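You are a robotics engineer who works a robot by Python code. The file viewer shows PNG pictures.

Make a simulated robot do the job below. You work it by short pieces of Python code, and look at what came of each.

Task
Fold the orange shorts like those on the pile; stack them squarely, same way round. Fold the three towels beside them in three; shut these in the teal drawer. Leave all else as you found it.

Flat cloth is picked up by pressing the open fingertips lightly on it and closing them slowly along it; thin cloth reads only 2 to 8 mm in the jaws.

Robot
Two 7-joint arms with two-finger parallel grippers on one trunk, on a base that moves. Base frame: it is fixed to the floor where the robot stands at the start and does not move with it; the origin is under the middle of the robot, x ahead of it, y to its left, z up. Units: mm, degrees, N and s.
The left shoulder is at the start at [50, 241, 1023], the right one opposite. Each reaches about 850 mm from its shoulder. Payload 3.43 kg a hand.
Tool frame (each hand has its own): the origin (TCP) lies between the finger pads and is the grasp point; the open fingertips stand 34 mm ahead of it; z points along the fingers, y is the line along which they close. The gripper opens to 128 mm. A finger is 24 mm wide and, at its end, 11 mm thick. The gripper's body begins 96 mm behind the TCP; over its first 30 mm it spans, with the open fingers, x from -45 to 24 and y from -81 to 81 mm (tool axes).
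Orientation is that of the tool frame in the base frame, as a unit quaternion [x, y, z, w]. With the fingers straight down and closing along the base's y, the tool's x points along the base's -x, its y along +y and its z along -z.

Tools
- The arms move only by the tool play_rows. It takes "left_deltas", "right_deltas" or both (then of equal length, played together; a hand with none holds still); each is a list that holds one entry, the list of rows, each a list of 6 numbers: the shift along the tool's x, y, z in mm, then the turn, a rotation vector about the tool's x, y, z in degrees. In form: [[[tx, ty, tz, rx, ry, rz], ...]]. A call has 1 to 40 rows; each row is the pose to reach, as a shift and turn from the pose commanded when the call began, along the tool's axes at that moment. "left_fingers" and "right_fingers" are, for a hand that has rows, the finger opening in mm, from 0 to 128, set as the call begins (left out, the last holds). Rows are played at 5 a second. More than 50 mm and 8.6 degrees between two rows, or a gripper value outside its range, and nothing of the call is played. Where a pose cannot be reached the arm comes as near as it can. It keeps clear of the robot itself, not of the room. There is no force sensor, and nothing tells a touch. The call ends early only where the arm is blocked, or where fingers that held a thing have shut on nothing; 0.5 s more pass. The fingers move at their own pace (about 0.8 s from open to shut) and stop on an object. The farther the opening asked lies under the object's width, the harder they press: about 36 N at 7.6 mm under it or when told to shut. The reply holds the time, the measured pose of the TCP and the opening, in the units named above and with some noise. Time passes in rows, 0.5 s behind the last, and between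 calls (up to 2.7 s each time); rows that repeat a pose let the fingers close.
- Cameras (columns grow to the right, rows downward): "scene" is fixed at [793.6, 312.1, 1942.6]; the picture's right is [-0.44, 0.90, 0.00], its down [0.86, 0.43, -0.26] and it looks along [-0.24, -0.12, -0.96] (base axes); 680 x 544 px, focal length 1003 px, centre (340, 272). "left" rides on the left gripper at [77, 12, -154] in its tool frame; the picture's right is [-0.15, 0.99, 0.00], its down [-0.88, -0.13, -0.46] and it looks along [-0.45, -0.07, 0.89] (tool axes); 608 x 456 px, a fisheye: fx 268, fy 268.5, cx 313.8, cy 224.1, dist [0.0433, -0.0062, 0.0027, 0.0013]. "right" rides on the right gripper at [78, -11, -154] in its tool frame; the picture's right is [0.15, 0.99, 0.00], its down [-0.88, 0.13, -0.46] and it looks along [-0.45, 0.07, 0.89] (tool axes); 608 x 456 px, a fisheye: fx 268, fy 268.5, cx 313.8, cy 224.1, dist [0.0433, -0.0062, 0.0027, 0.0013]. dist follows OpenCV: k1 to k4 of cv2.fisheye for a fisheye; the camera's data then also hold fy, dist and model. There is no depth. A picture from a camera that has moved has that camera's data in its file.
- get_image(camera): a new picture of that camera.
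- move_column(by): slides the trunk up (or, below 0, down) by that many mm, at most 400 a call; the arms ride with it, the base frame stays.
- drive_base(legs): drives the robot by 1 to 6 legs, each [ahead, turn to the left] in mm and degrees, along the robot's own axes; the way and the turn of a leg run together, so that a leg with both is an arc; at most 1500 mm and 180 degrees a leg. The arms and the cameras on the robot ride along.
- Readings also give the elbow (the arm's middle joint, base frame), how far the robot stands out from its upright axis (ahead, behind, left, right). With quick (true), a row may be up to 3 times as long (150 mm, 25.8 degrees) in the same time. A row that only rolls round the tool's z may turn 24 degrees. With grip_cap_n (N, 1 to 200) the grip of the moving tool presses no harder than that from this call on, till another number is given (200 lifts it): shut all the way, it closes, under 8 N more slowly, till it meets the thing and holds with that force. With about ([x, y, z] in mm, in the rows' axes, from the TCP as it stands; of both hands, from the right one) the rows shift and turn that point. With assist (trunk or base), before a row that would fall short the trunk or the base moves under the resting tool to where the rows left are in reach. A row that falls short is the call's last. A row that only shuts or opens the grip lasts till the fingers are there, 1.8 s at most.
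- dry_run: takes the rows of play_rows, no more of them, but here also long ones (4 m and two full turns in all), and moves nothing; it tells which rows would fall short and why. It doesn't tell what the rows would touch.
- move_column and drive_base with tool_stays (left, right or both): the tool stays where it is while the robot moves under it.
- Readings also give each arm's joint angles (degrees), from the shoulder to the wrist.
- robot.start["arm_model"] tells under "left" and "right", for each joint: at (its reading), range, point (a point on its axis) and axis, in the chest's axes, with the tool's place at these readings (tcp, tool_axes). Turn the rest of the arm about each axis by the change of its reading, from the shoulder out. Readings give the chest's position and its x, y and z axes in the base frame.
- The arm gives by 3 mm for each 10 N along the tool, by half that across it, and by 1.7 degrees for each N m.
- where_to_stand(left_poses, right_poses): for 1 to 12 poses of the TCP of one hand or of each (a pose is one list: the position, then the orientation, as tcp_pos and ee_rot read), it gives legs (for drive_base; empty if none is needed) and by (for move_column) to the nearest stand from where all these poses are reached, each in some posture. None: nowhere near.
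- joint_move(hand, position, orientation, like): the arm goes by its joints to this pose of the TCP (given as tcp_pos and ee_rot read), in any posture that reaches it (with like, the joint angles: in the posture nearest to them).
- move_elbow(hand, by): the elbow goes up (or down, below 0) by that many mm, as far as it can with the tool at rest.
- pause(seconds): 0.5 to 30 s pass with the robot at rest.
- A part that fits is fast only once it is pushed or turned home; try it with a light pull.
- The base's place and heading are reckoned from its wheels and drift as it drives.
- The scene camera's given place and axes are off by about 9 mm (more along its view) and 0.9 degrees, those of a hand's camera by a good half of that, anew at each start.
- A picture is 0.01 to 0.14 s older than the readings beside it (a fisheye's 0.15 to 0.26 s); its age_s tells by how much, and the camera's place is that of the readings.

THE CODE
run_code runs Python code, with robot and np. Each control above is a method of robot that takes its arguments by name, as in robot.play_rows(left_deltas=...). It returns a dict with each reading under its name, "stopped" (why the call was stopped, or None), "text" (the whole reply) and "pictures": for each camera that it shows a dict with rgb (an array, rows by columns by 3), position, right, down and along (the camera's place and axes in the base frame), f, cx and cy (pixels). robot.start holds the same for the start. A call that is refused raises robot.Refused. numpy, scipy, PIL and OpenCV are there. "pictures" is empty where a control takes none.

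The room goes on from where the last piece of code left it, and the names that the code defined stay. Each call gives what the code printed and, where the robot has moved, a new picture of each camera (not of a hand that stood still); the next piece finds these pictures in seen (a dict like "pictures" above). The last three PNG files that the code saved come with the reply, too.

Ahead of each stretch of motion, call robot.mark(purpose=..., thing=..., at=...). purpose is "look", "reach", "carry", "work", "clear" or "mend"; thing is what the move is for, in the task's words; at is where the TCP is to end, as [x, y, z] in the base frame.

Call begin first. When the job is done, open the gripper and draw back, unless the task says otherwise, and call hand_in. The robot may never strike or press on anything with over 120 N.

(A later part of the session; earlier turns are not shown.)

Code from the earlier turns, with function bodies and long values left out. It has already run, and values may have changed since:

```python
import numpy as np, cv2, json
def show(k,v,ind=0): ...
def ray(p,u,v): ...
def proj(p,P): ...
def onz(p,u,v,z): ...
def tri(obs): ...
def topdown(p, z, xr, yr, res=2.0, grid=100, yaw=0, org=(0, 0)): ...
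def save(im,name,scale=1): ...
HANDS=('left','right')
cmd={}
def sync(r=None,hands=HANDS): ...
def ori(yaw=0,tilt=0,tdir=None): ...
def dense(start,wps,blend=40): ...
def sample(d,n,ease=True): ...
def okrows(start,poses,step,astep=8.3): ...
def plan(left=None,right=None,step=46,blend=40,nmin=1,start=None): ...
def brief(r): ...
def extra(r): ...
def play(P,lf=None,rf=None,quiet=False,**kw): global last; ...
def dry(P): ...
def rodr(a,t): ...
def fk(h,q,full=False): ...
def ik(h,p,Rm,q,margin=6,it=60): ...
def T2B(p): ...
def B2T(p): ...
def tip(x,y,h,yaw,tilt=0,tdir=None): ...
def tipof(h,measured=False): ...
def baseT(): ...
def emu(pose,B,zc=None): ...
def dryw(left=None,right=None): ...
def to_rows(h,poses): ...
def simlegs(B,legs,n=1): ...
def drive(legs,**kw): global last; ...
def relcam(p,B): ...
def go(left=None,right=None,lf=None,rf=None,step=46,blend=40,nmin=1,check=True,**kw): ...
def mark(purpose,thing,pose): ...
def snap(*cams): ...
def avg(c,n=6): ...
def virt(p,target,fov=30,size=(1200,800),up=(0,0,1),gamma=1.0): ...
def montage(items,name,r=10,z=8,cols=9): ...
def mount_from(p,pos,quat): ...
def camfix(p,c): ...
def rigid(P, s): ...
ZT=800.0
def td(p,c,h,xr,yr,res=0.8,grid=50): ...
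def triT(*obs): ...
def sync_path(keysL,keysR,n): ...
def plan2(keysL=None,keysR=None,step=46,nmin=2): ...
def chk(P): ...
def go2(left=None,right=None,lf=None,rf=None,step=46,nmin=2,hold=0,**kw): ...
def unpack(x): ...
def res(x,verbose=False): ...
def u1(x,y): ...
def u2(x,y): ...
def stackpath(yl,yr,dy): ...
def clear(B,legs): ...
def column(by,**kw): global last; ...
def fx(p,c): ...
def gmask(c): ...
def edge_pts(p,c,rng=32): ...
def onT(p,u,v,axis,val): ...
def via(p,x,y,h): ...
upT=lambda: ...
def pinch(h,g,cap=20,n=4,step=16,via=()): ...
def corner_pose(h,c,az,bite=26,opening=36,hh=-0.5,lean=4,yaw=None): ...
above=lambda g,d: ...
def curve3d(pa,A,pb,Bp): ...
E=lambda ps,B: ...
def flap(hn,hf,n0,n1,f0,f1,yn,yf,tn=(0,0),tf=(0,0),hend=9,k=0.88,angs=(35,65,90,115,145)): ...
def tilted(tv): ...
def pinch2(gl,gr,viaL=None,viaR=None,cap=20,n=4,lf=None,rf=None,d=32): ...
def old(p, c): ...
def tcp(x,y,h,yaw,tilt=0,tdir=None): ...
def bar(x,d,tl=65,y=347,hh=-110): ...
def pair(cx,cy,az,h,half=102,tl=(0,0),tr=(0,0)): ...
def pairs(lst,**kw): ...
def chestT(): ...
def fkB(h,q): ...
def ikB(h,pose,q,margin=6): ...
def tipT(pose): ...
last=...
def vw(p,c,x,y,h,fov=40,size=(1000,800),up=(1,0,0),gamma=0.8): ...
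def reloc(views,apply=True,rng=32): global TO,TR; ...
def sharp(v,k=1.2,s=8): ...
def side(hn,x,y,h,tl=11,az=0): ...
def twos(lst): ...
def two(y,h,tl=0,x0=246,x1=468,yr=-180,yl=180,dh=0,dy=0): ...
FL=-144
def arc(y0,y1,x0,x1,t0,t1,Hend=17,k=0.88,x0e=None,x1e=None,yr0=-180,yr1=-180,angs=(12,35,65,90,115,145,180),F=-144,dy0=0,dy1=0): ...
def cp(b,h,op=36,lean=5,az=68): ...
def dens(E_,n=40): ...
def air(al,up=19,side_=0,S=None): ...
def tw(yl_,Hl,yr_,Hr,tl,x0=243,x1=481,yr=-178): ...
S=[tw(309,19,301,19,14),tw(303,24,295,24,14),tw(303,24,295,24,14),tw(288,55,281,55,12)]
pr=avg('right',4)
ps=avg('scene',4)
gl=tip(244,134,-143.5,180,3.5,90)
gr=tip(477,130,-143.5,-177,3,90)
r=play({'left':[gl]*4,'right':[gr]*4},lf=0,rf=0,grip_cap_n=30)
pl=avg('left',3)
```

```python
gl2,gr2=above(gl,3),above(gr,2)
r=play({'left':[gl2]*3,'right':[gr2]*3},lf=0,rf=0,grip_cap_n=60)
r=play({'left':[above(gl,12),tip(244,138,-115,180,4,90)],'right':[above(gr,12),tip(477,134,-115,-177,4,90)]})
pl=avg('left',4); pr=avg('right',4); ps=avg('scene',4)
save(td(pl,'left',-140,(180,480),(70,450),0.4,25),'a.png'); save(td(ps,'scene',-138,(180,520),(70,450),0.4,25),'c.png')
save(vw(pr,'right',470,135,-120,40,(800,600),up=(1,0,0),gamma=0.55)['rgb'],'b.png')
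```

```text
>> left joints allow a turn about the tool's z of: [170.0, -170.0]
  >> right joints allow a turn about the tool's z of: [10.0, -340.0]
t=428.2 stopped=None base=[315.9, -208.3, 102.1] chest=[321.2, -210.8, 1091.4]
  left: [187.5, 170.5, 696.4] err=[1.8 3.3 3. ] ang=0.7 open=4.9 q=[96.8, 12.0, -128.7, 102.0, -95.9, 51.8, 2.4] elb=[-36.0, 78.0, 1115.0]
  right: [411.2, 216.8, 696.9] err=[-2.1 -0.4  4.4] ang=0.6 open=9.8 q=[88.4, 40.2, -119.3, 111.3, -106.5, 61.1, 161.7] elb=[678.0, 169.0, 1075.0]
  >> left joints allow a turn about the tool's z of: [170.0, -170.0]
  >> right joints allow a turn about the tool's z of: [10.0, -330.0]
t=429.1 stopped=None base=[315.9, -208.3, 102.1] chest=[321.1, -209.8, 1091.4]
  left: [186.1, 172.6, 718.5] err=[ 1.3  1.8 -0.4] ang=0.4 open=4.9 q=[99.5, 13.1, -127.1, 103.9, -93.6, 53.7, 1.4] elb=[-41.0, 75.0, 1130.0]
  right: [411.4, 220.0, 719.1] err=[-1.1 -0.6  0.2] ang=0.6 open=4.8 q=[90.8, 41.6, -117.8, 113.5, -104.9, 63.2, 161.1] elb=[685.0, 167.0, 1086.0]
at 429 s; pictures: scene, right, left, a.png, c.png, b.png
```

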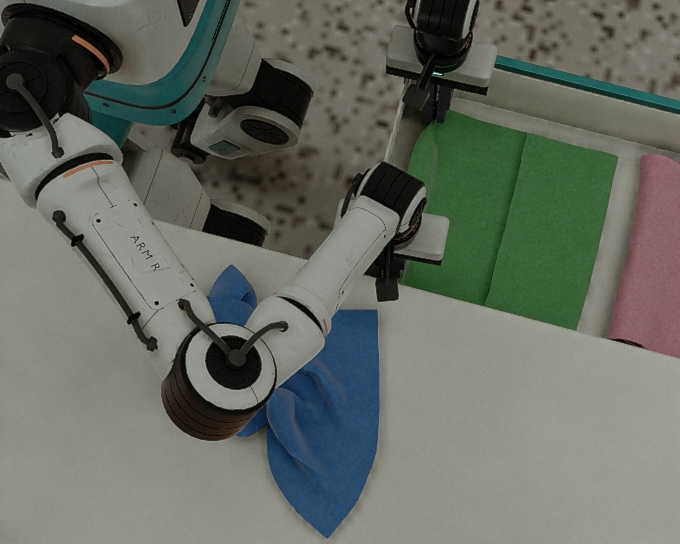

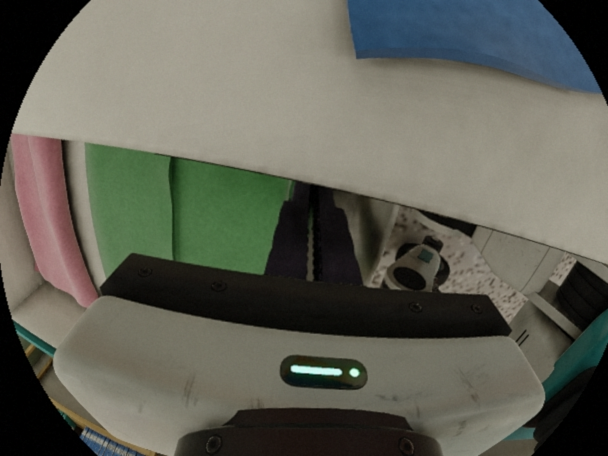

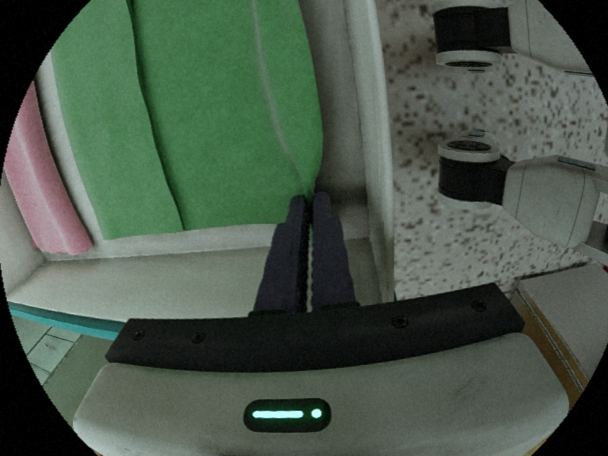

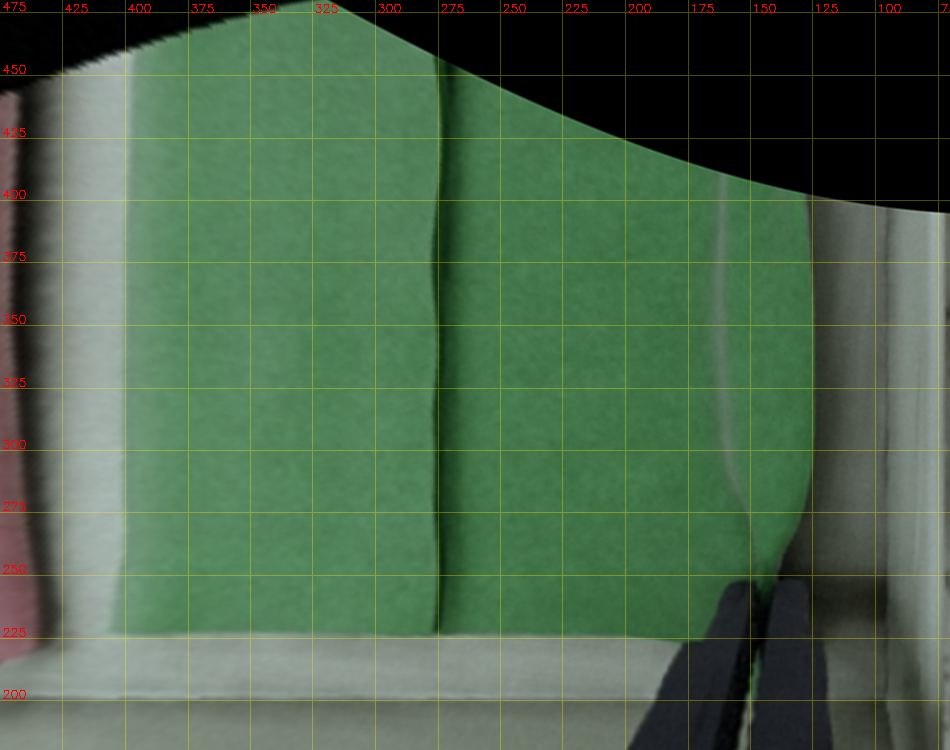

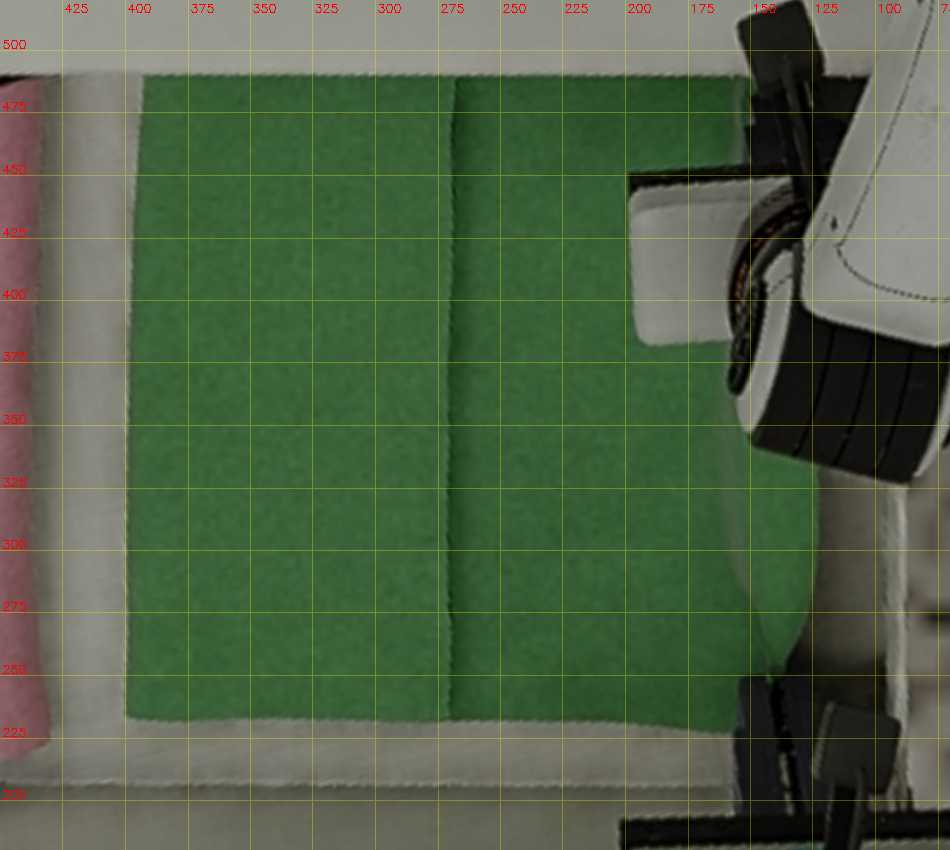

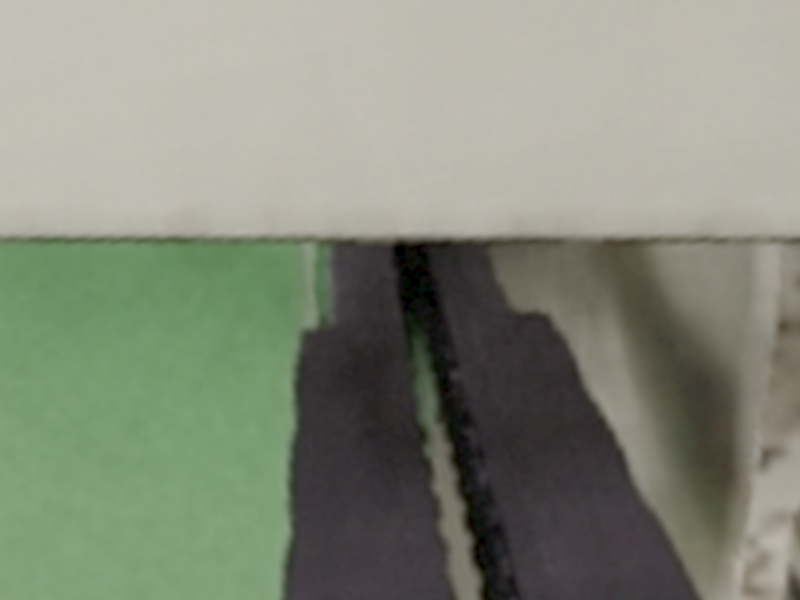

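```python
a,b=arc(136,366,244,477,4,6,Hend=19,k=1.0,x0e=245,x1e=478,yr0=-177,yr1=-179,angs=(35,65,90,115,145,180),dy0=-4,dy1=-2)
mark('work','green towel',a[-1])
go2(a,b,step=26)
pl=avg('left',4); pr=avg('right',4); ps=avg('scene',4)
save(td(pl,'left',-132,(180,480),(200,460),0.35,25),'a.png'); save(td(ps,'scene',-132,(180,520),(200,460),0.35,25),'c.png')
```

```text
>> left joints allow a turn about the tool's z of: [110.0, -230.0]
  >> right joints allow a turn about the tool's z of: [50.0, -290.0]
t=432.7 stopped=None base=[315.9, -208.3, 102.1] chest=[321.1, -210.4, 1092.0]
  left: [134.9, 393.5, 710.5] err=[1.3 1.7 1.7] ang=0.6 open=5.1 q=[81.7, -5.0, -116.7, 28.9, -74.2, 65.0, -54.9] elb=[56.0, 95.0, 1039.0]
  right: [359.1, 442.8, 711.4] err=[-1.7 -0.7  2.6] ang=0.6 open=4.9 q=[81.4, 14.1, -106.6, 43.8, -84.7, 65.9, 117.9] elb=[540.0, 195.0, 1041.0]
at 433 s; pictures: scene, right, left, a.png, c.png
```

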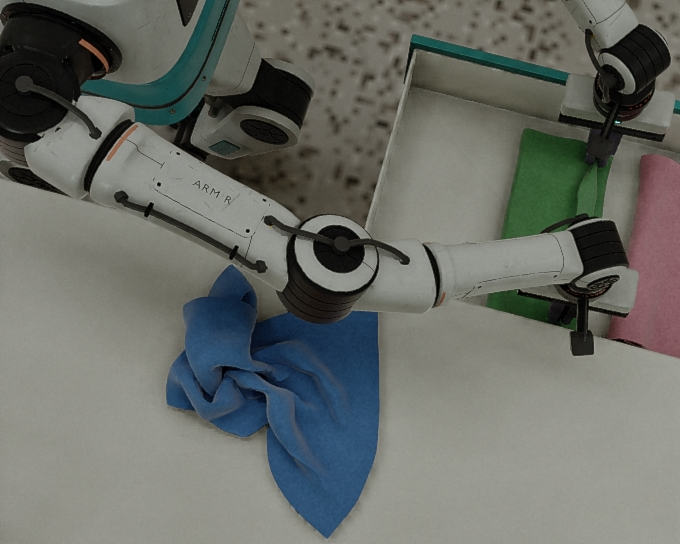

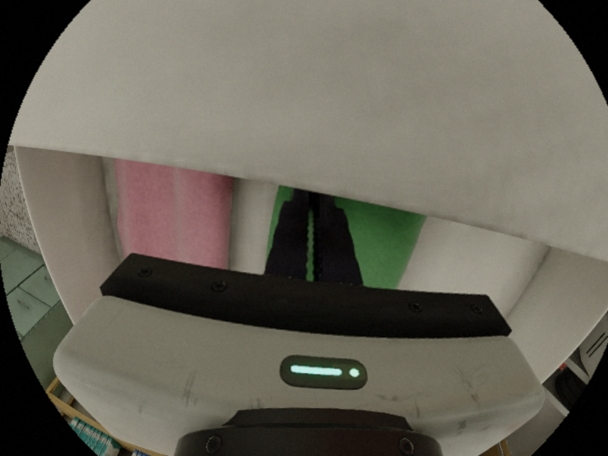

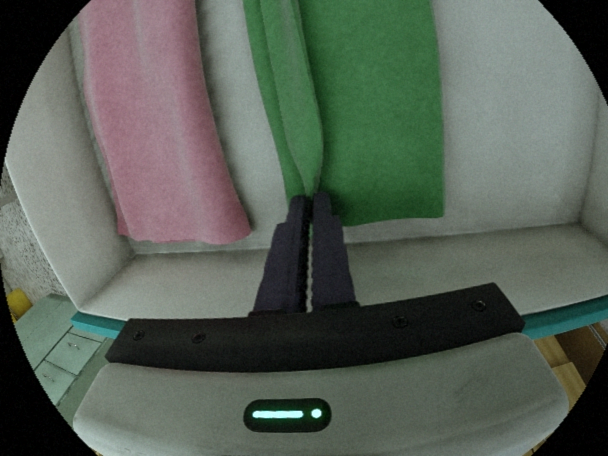

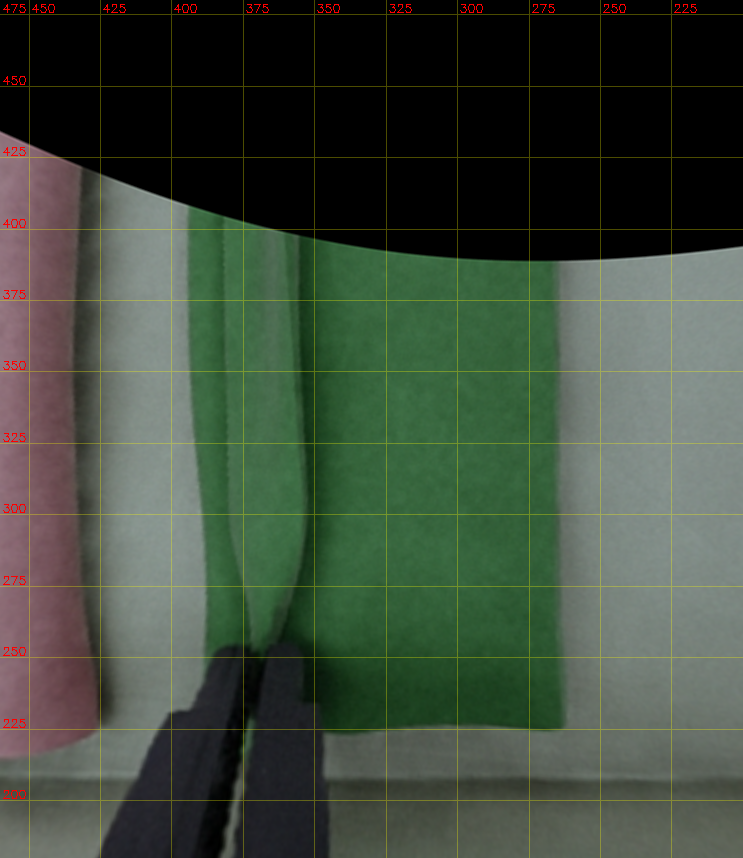

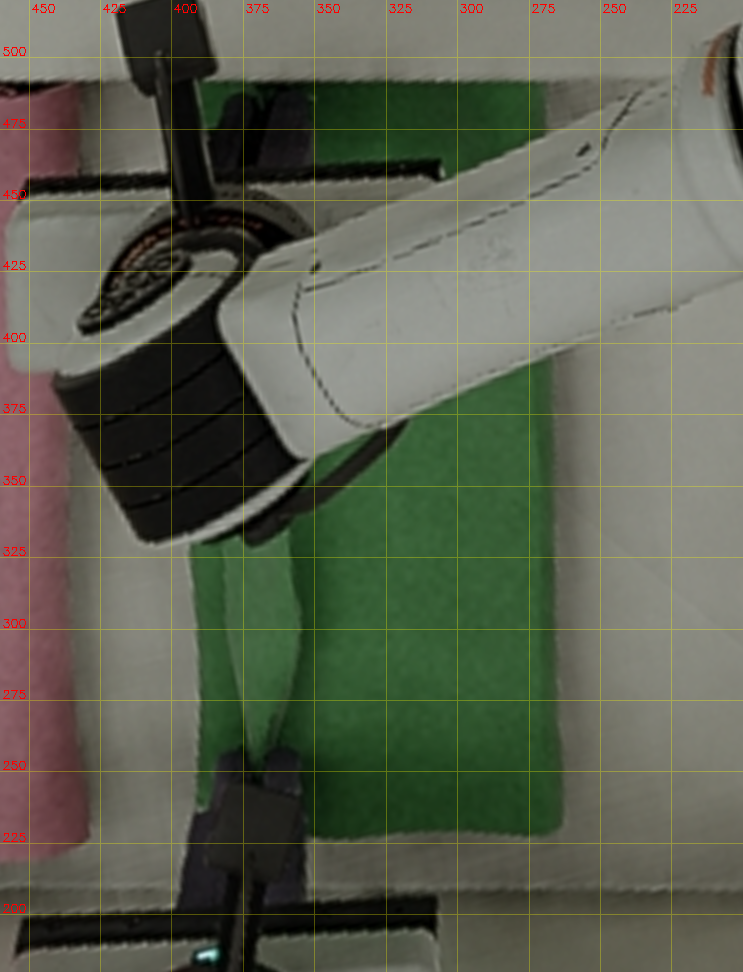

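```python
def tw(yl_,Hl,yr_,Hr,tl,x0=245,x1=478,yr=-179):
    return tip(x0,yl_,FL+Hl,180,abs(tl),90 if tl>=0 else 270),tip(x1,yr_,FL+Hr,yr,abs(tl),90 if tl>=0 else 270)
mark('clear','green towel',tw(380,120,380,120,10)[0])
S=[tw(361,25,359,26,5),tw(353,25,351,26,3)]
play({'left':[s[0] for s in S],'right':[s[1] for s in S]},quiet=True)
S=[tw(353,25,351,26,3)]*2
play({'left':[s[0] for s in S],'right':[s[1] for s in S]},lf=40,rf=40,quiet=True)
pl=avg('left',4); pr=avg('right',4); ps=avg('scene',4)
save(td(pl,'left',-130,(180,480),(200,460),0.35,25),'a.png'); save(td(ps,'scene',-130,(180,520),(200,460),0.35,25),'c.png')
```

```text
>> left joints allow a turn about the tool's z of: [110.0, -230.0]
  >> right joints allow a turn about the tool's z of: [50.0, -290.0]
  >> left joints allow a turn about the tool's z of: [110.0, -230.0]
  >> right joints allow a turn about the tool's z of: [50.0, -290.0]
at 435 s; pictures: scene, right, left, a.png, c.png
```

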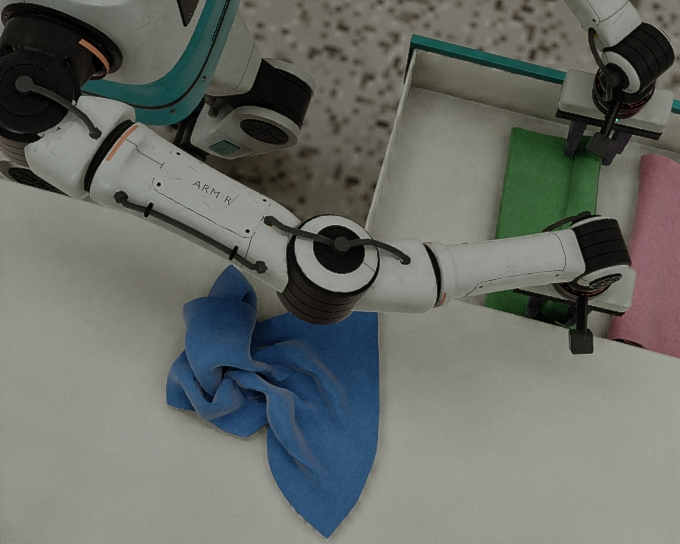

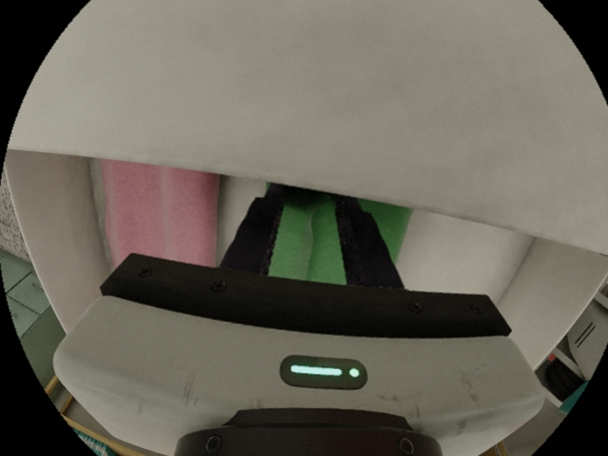

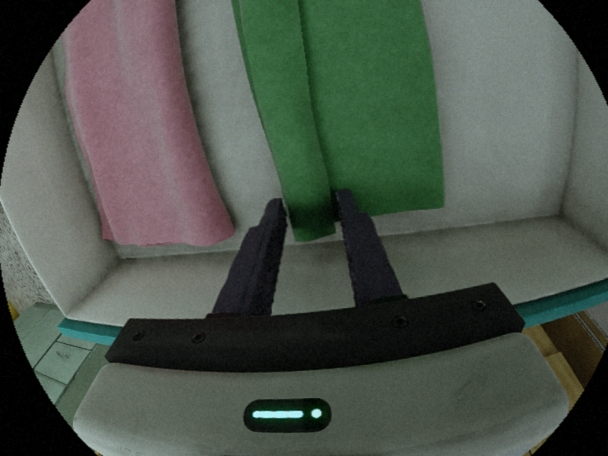

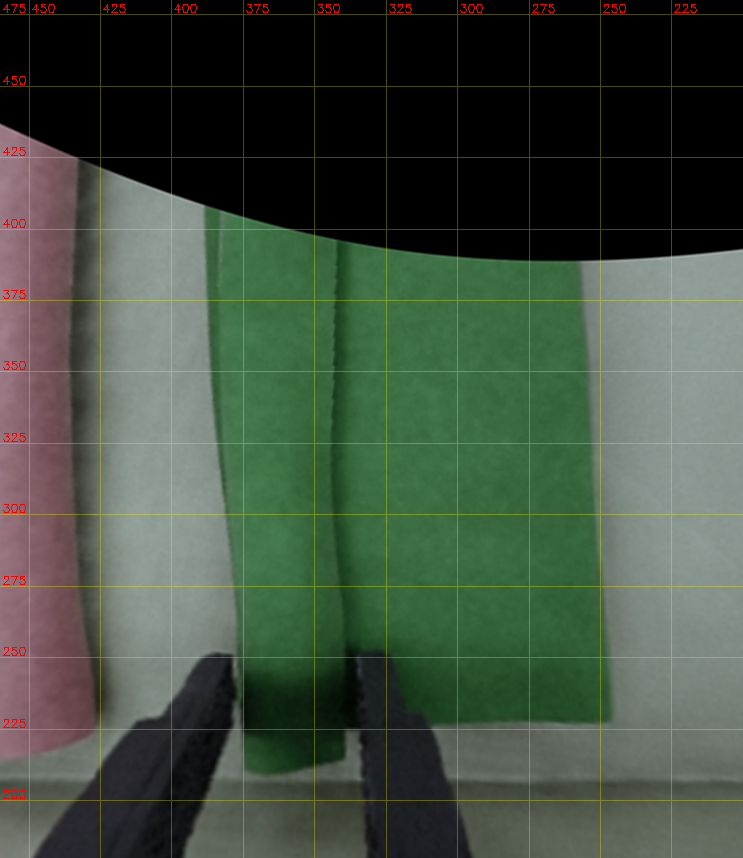

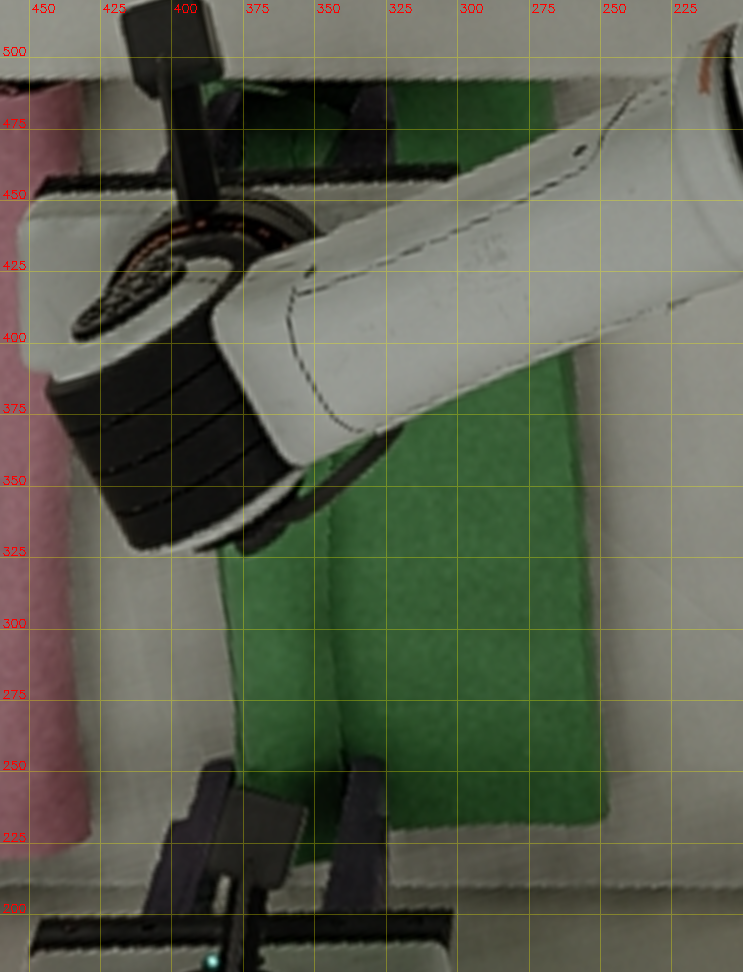

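```python
pl=avg('left',5); pr=avg('right',5); ps=avg('scene',4)
save(pl['rgb'],'l',2); save(pr['rgb'],'r',2); save(ps['rgb'],'s',1.6)
print(tipof('left') if 0 else '', last['text'])
```

```text
Traceback (most recent call last):
  File "code170", line 2, in <module>
    save(pl['rgb'],'l',2); save(pr['rgb'],'r',2); save(ps['rgb'],'s',1.6)
    ~~~~^^^^^^^^^^^^^^^^^
  File "code3", line 26, in save
    im.save(name)
    ~~~~~~~^^^^^^
ValueError: unknown file extension:
at 435 s; pictures: none, as the robot has not moved
```

```python
save(pl['rgb'],'l.png',2); save(pr['rgb'],'r.png',2); save(ps['rgb'],'s.png',1.6)
print(last['text'])
```

```text
t: 434.5
left_tcp_pos: [135.6, 382.3, 714.7]
left_ee_rot: [0.993, 0.116, -0.003, -0.025]
left_opening: 40.0
left_joint angles: [82.0, -5.2, -115.9, 28.1, -72.9, 68.8, -56.0]
left_elbow: [58.0, 95.0, 1040.0]
right_tcp_pos: [363.5, 432.5, 716.2]
right_ee_rot: [0.992, 0.127, -0.001, -0.024]
right_opening: 39.9
right_joint angles: [82.1, 14.3, -106.5, 44.4, -83.6, 69.2, 117.7]
right_elbow: [541.0, 195.0, 1044.0]
left joints allow a turn about the tool's z of: [110.0, -230.0]
right joints allow a turn about the tool's z of: [50.0, -290.0]
trunk travel left (down, up): [-263.0, 138.0]
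robot x, y, heading: [315.9, -208.3, 102.1]
stands out: [680.0, 280.0, 300.0, 370.0]
chest position: [321.1, -210.0, 1091.9]
chest axes: [[-0.2058, 0.9786, 0.0], [-0.9786, -0.2058, 0.0], [0.0, 0.0, 1.0]]
at 435 s; pictures: l.png, r.png, s.png
```

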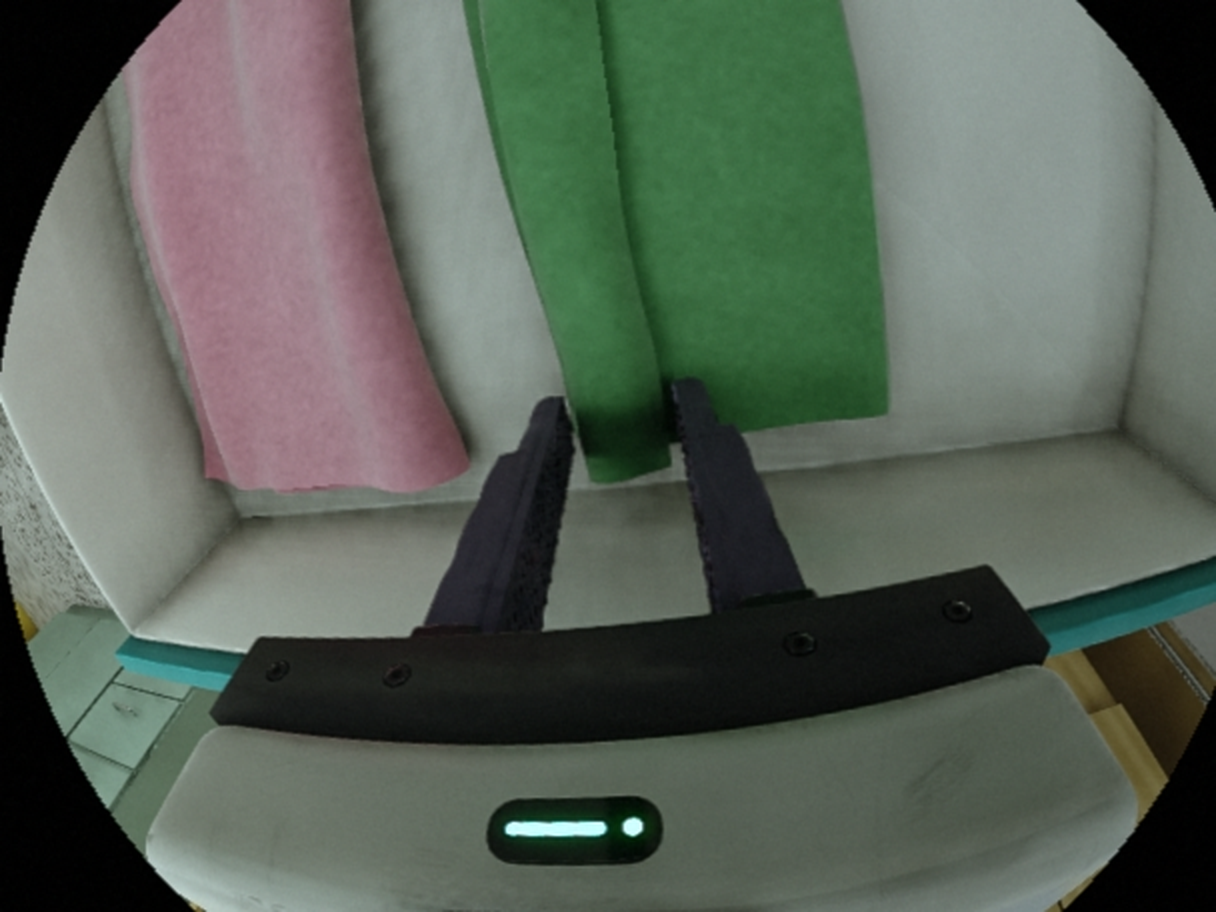

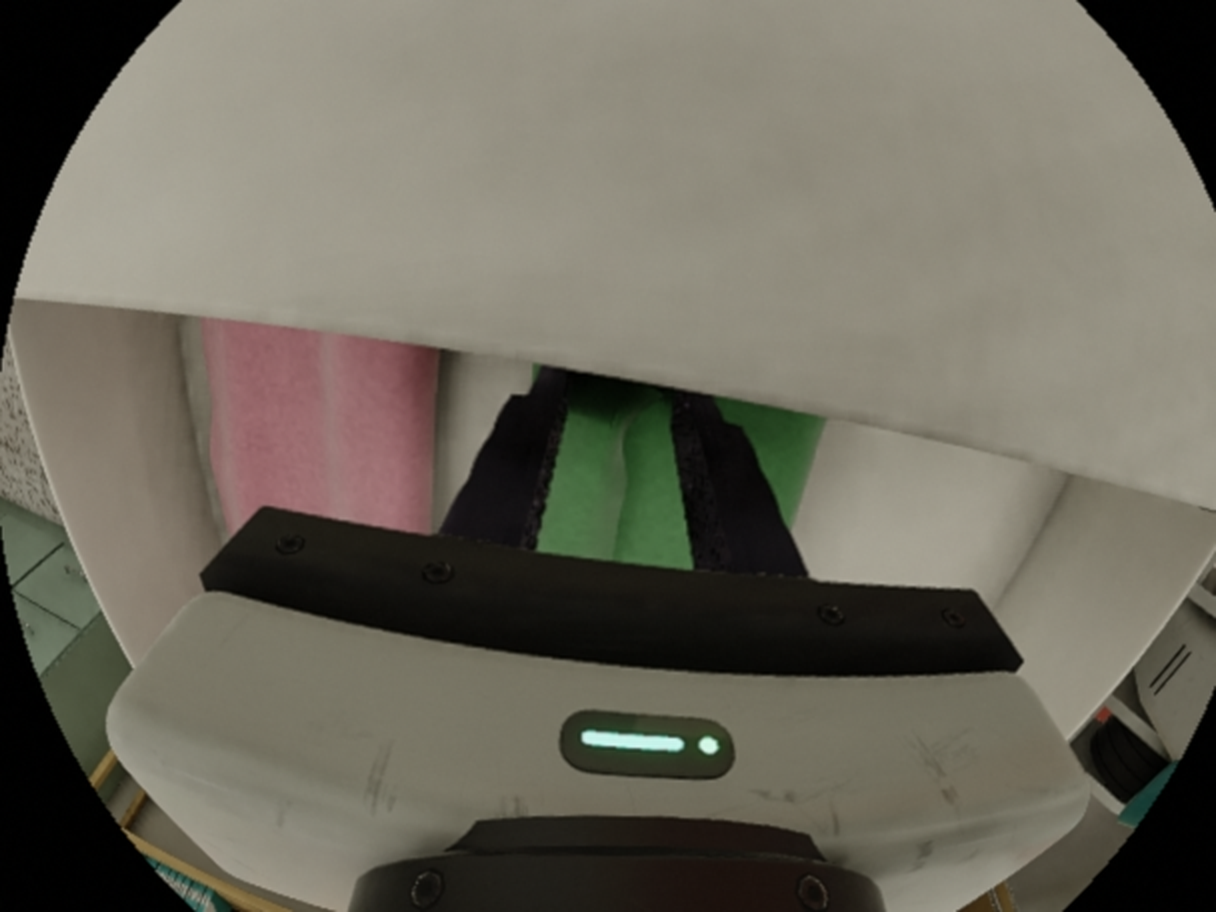

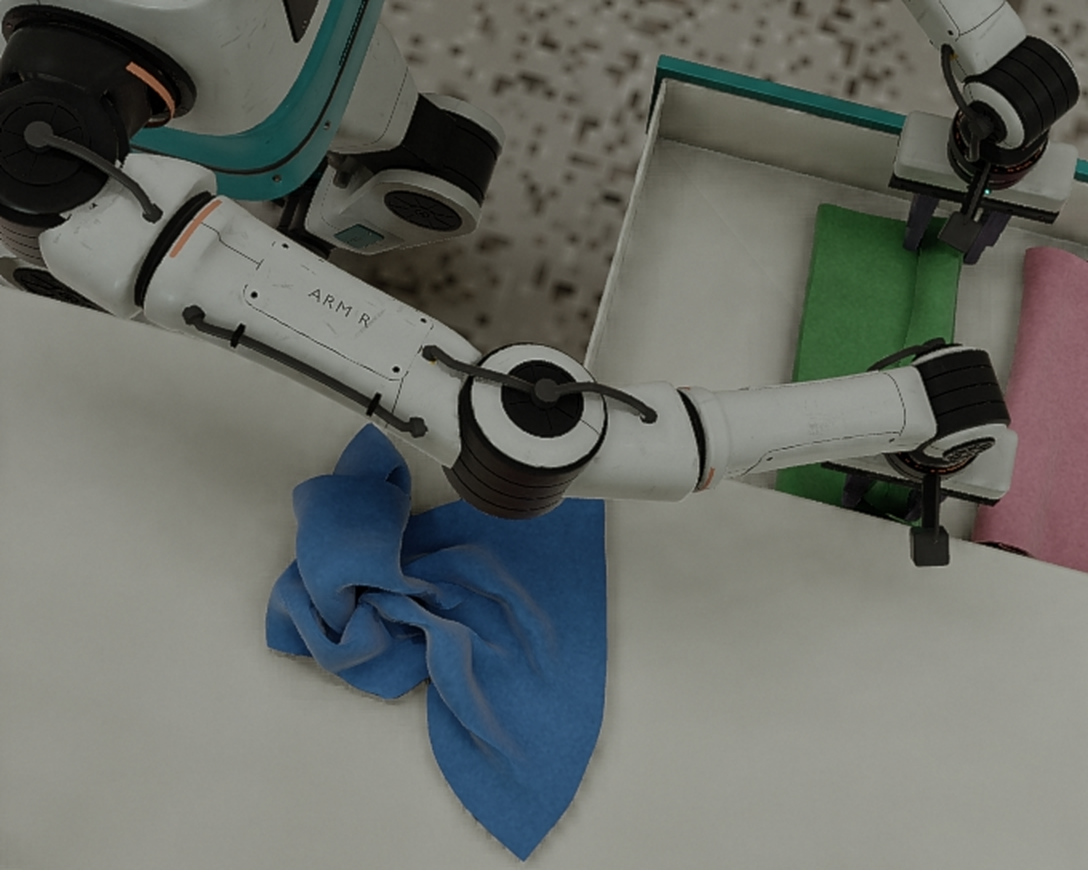

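```python
a=vw(pl,'left',260,350,-128,fov=50,size=(1000,900),gamma=0.65)['rgb']
b=vw(ps,'scene',330,340,-128,fov=13,size=(1000,900),gamma=0.65)['rgb']
c=vw(pr,'right',400,350,-128,fov=50,size=(1000,900),gamma=0.65)['rgb']
save(sharp(a),'a.png'); save(sharp(b),'b.png'); save(sharp(c),'c.png')
for p,cn in ((pl,'left'),(pr,'right'),(ps,'scene')): print(B2T(fx(p,cn)['position'])-[0,0,ZT])
```

```text
[323.3 330.5  67.7]
[550.1 352.8  79.7]
[ 841.   151.3 1153.9]
at 435 s; pictures: a.png, b.png, c.png
```

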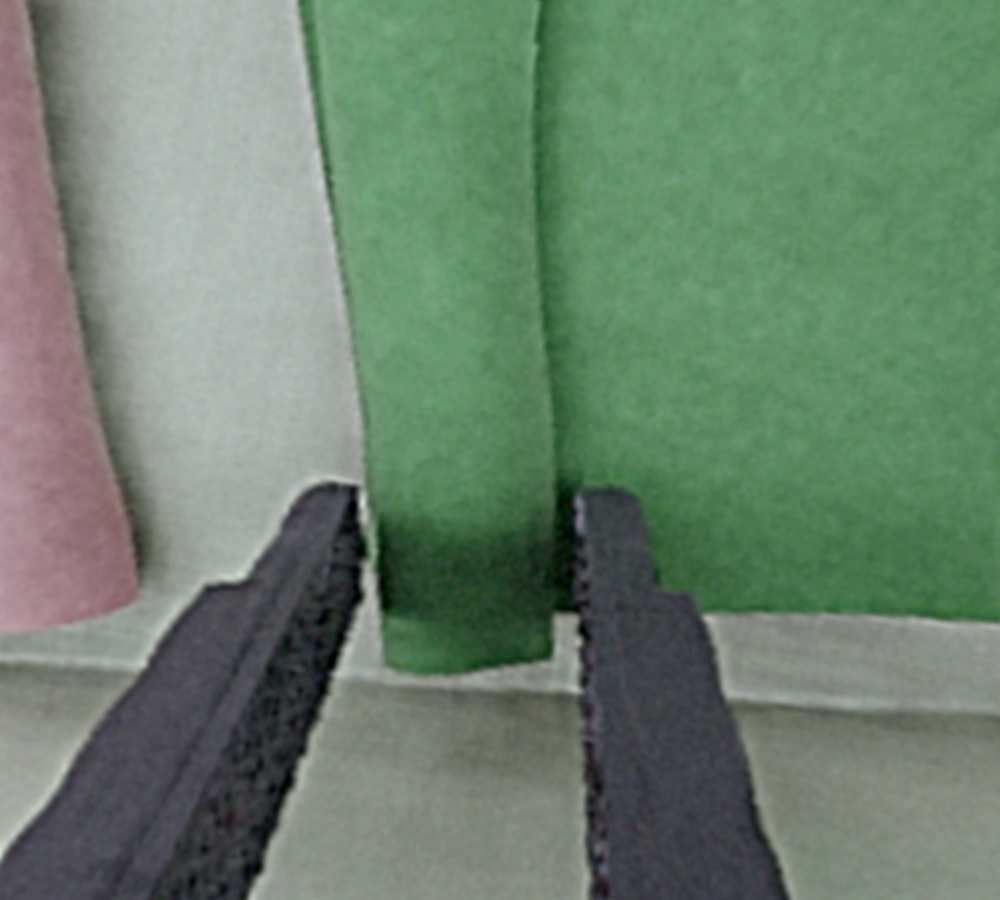

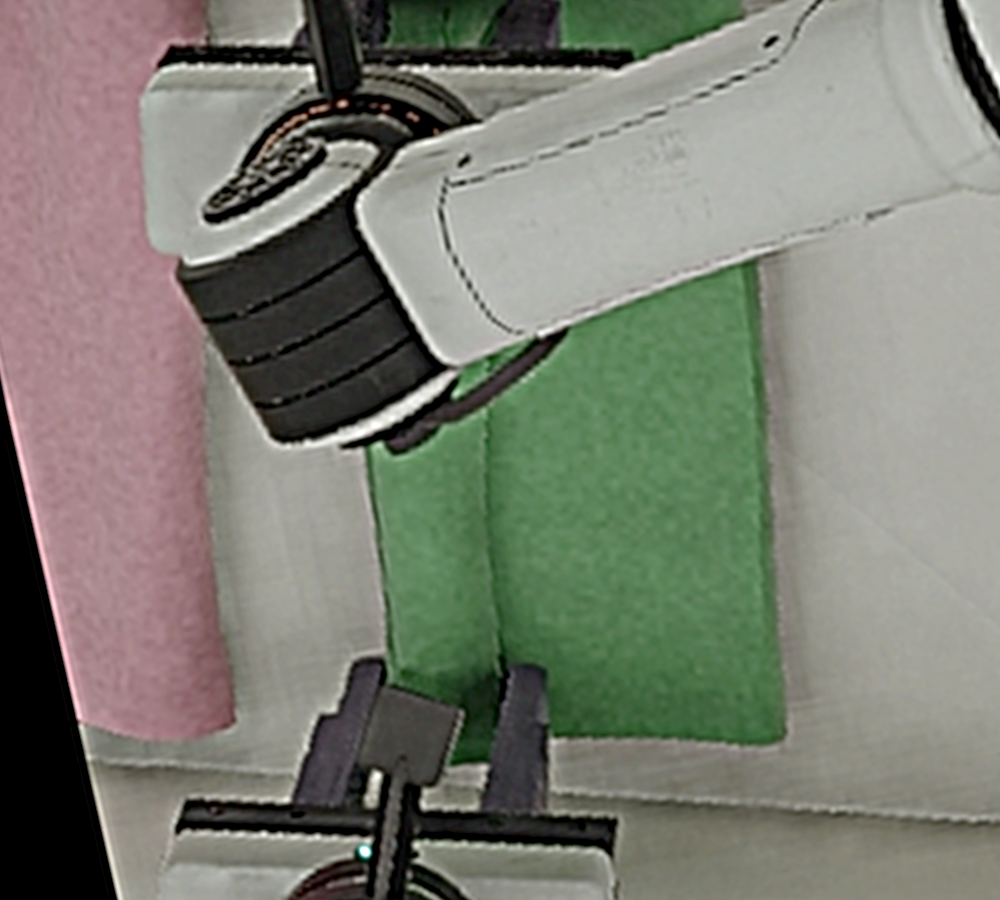

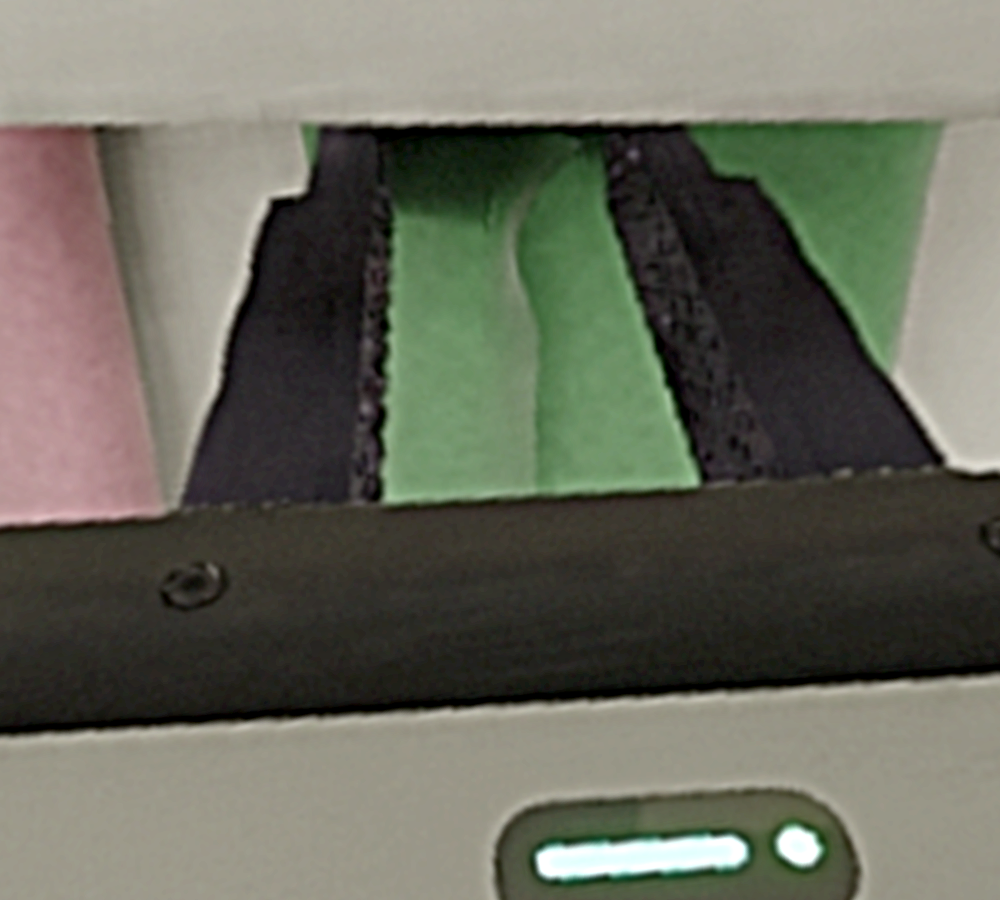

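```python
def low(x,yf,H,tl,yaw,op=40):
    # pose whose -y' finger has its inner face end at yf and its lowest corner at H above the floor
    t=np.radians(tl)
    return tip(x,yf+op/2*np.cos(t),FL+H+(op/2+11)*np.sin(t),yaw,tl,90)
keys=[(330,15,3),(342,15,5),(358,15.5,9),(374,17,13),(388,20,17)]
A=[low(245,y,H,t,180) for y,H,t in keys]; B=[low(478,y+d,H,t,-179) for (y,H,t),d in zip(keys,(-4,-2,0,4,8))]
P=plan2(A,B,step=11); print(len(P['left']), chk(P))
```

```text
11 True
at 435 s; pictures: scene
```

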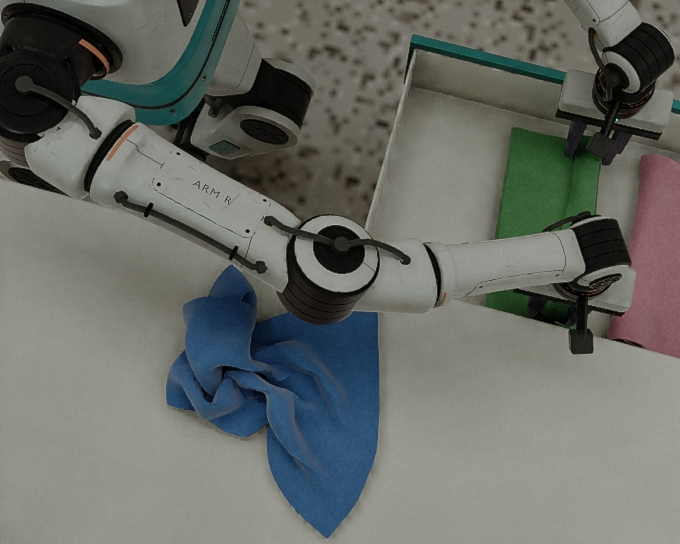

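```python
mark('mend','green towel',A[-1])
go2(A[:3],B[:3],step=10)
print([np.array(last[h+'_tcp_pos'])-cmd[h][0] for h in HANDS])
pl=avg('left',4); pr=avg('right',4); ps=avg('scene',3)
a=vw(pl,'left',280,350,-128,fov=60,size=(1000,900),gamma=0.65)['rgb']
b=vw(ps,'scene',330,340,-128,fov=15,size=(1000,900),gamma=0.65)['rgb']
c=vw(pr,'right',400,350,-128,fov=60,size=(1000,900),gamma=0.65)['rgb']
save(sharp(a),'a.png'); save(sharp(b),'b.png'); save(sharp(c),'c.png')
```

```text
>> left joints allow a turn about the tool's z of: [120.0, -230.0]
  >> right joints allow a turn about the tool's z of: [50.0, -290.0]
t=436.4 stopped=None base=[315.9, -208.3, 102.1] chest=[321.1, -210.1, 1091.9]
  left: [131.2, 402.7, 709.6] err=[-0.1  1.2 -0.3] ang=0.1 open=40.0 q=[81.8, -4.8, -117.4, 29.6, -76.0, 62.6, -53.3] elb=[55.0, 95.0, 1039.0]
  right: [358.0, 454.7, 709.9] err=[-0.1 -0.4 -0. ] ang=0.1 open=39.9 q=[81.3, 14.3, -107.1, 44.6, -86.8, 62.7, 119.5] elb=[542.0, 195.0, 1040.0]
[array([-0.1,  1.2, -0.3]), array([-0.1, -0.4, -0. ])]
at 436 s; pictures: scene, right, left, a.png, b.png, c.png
```

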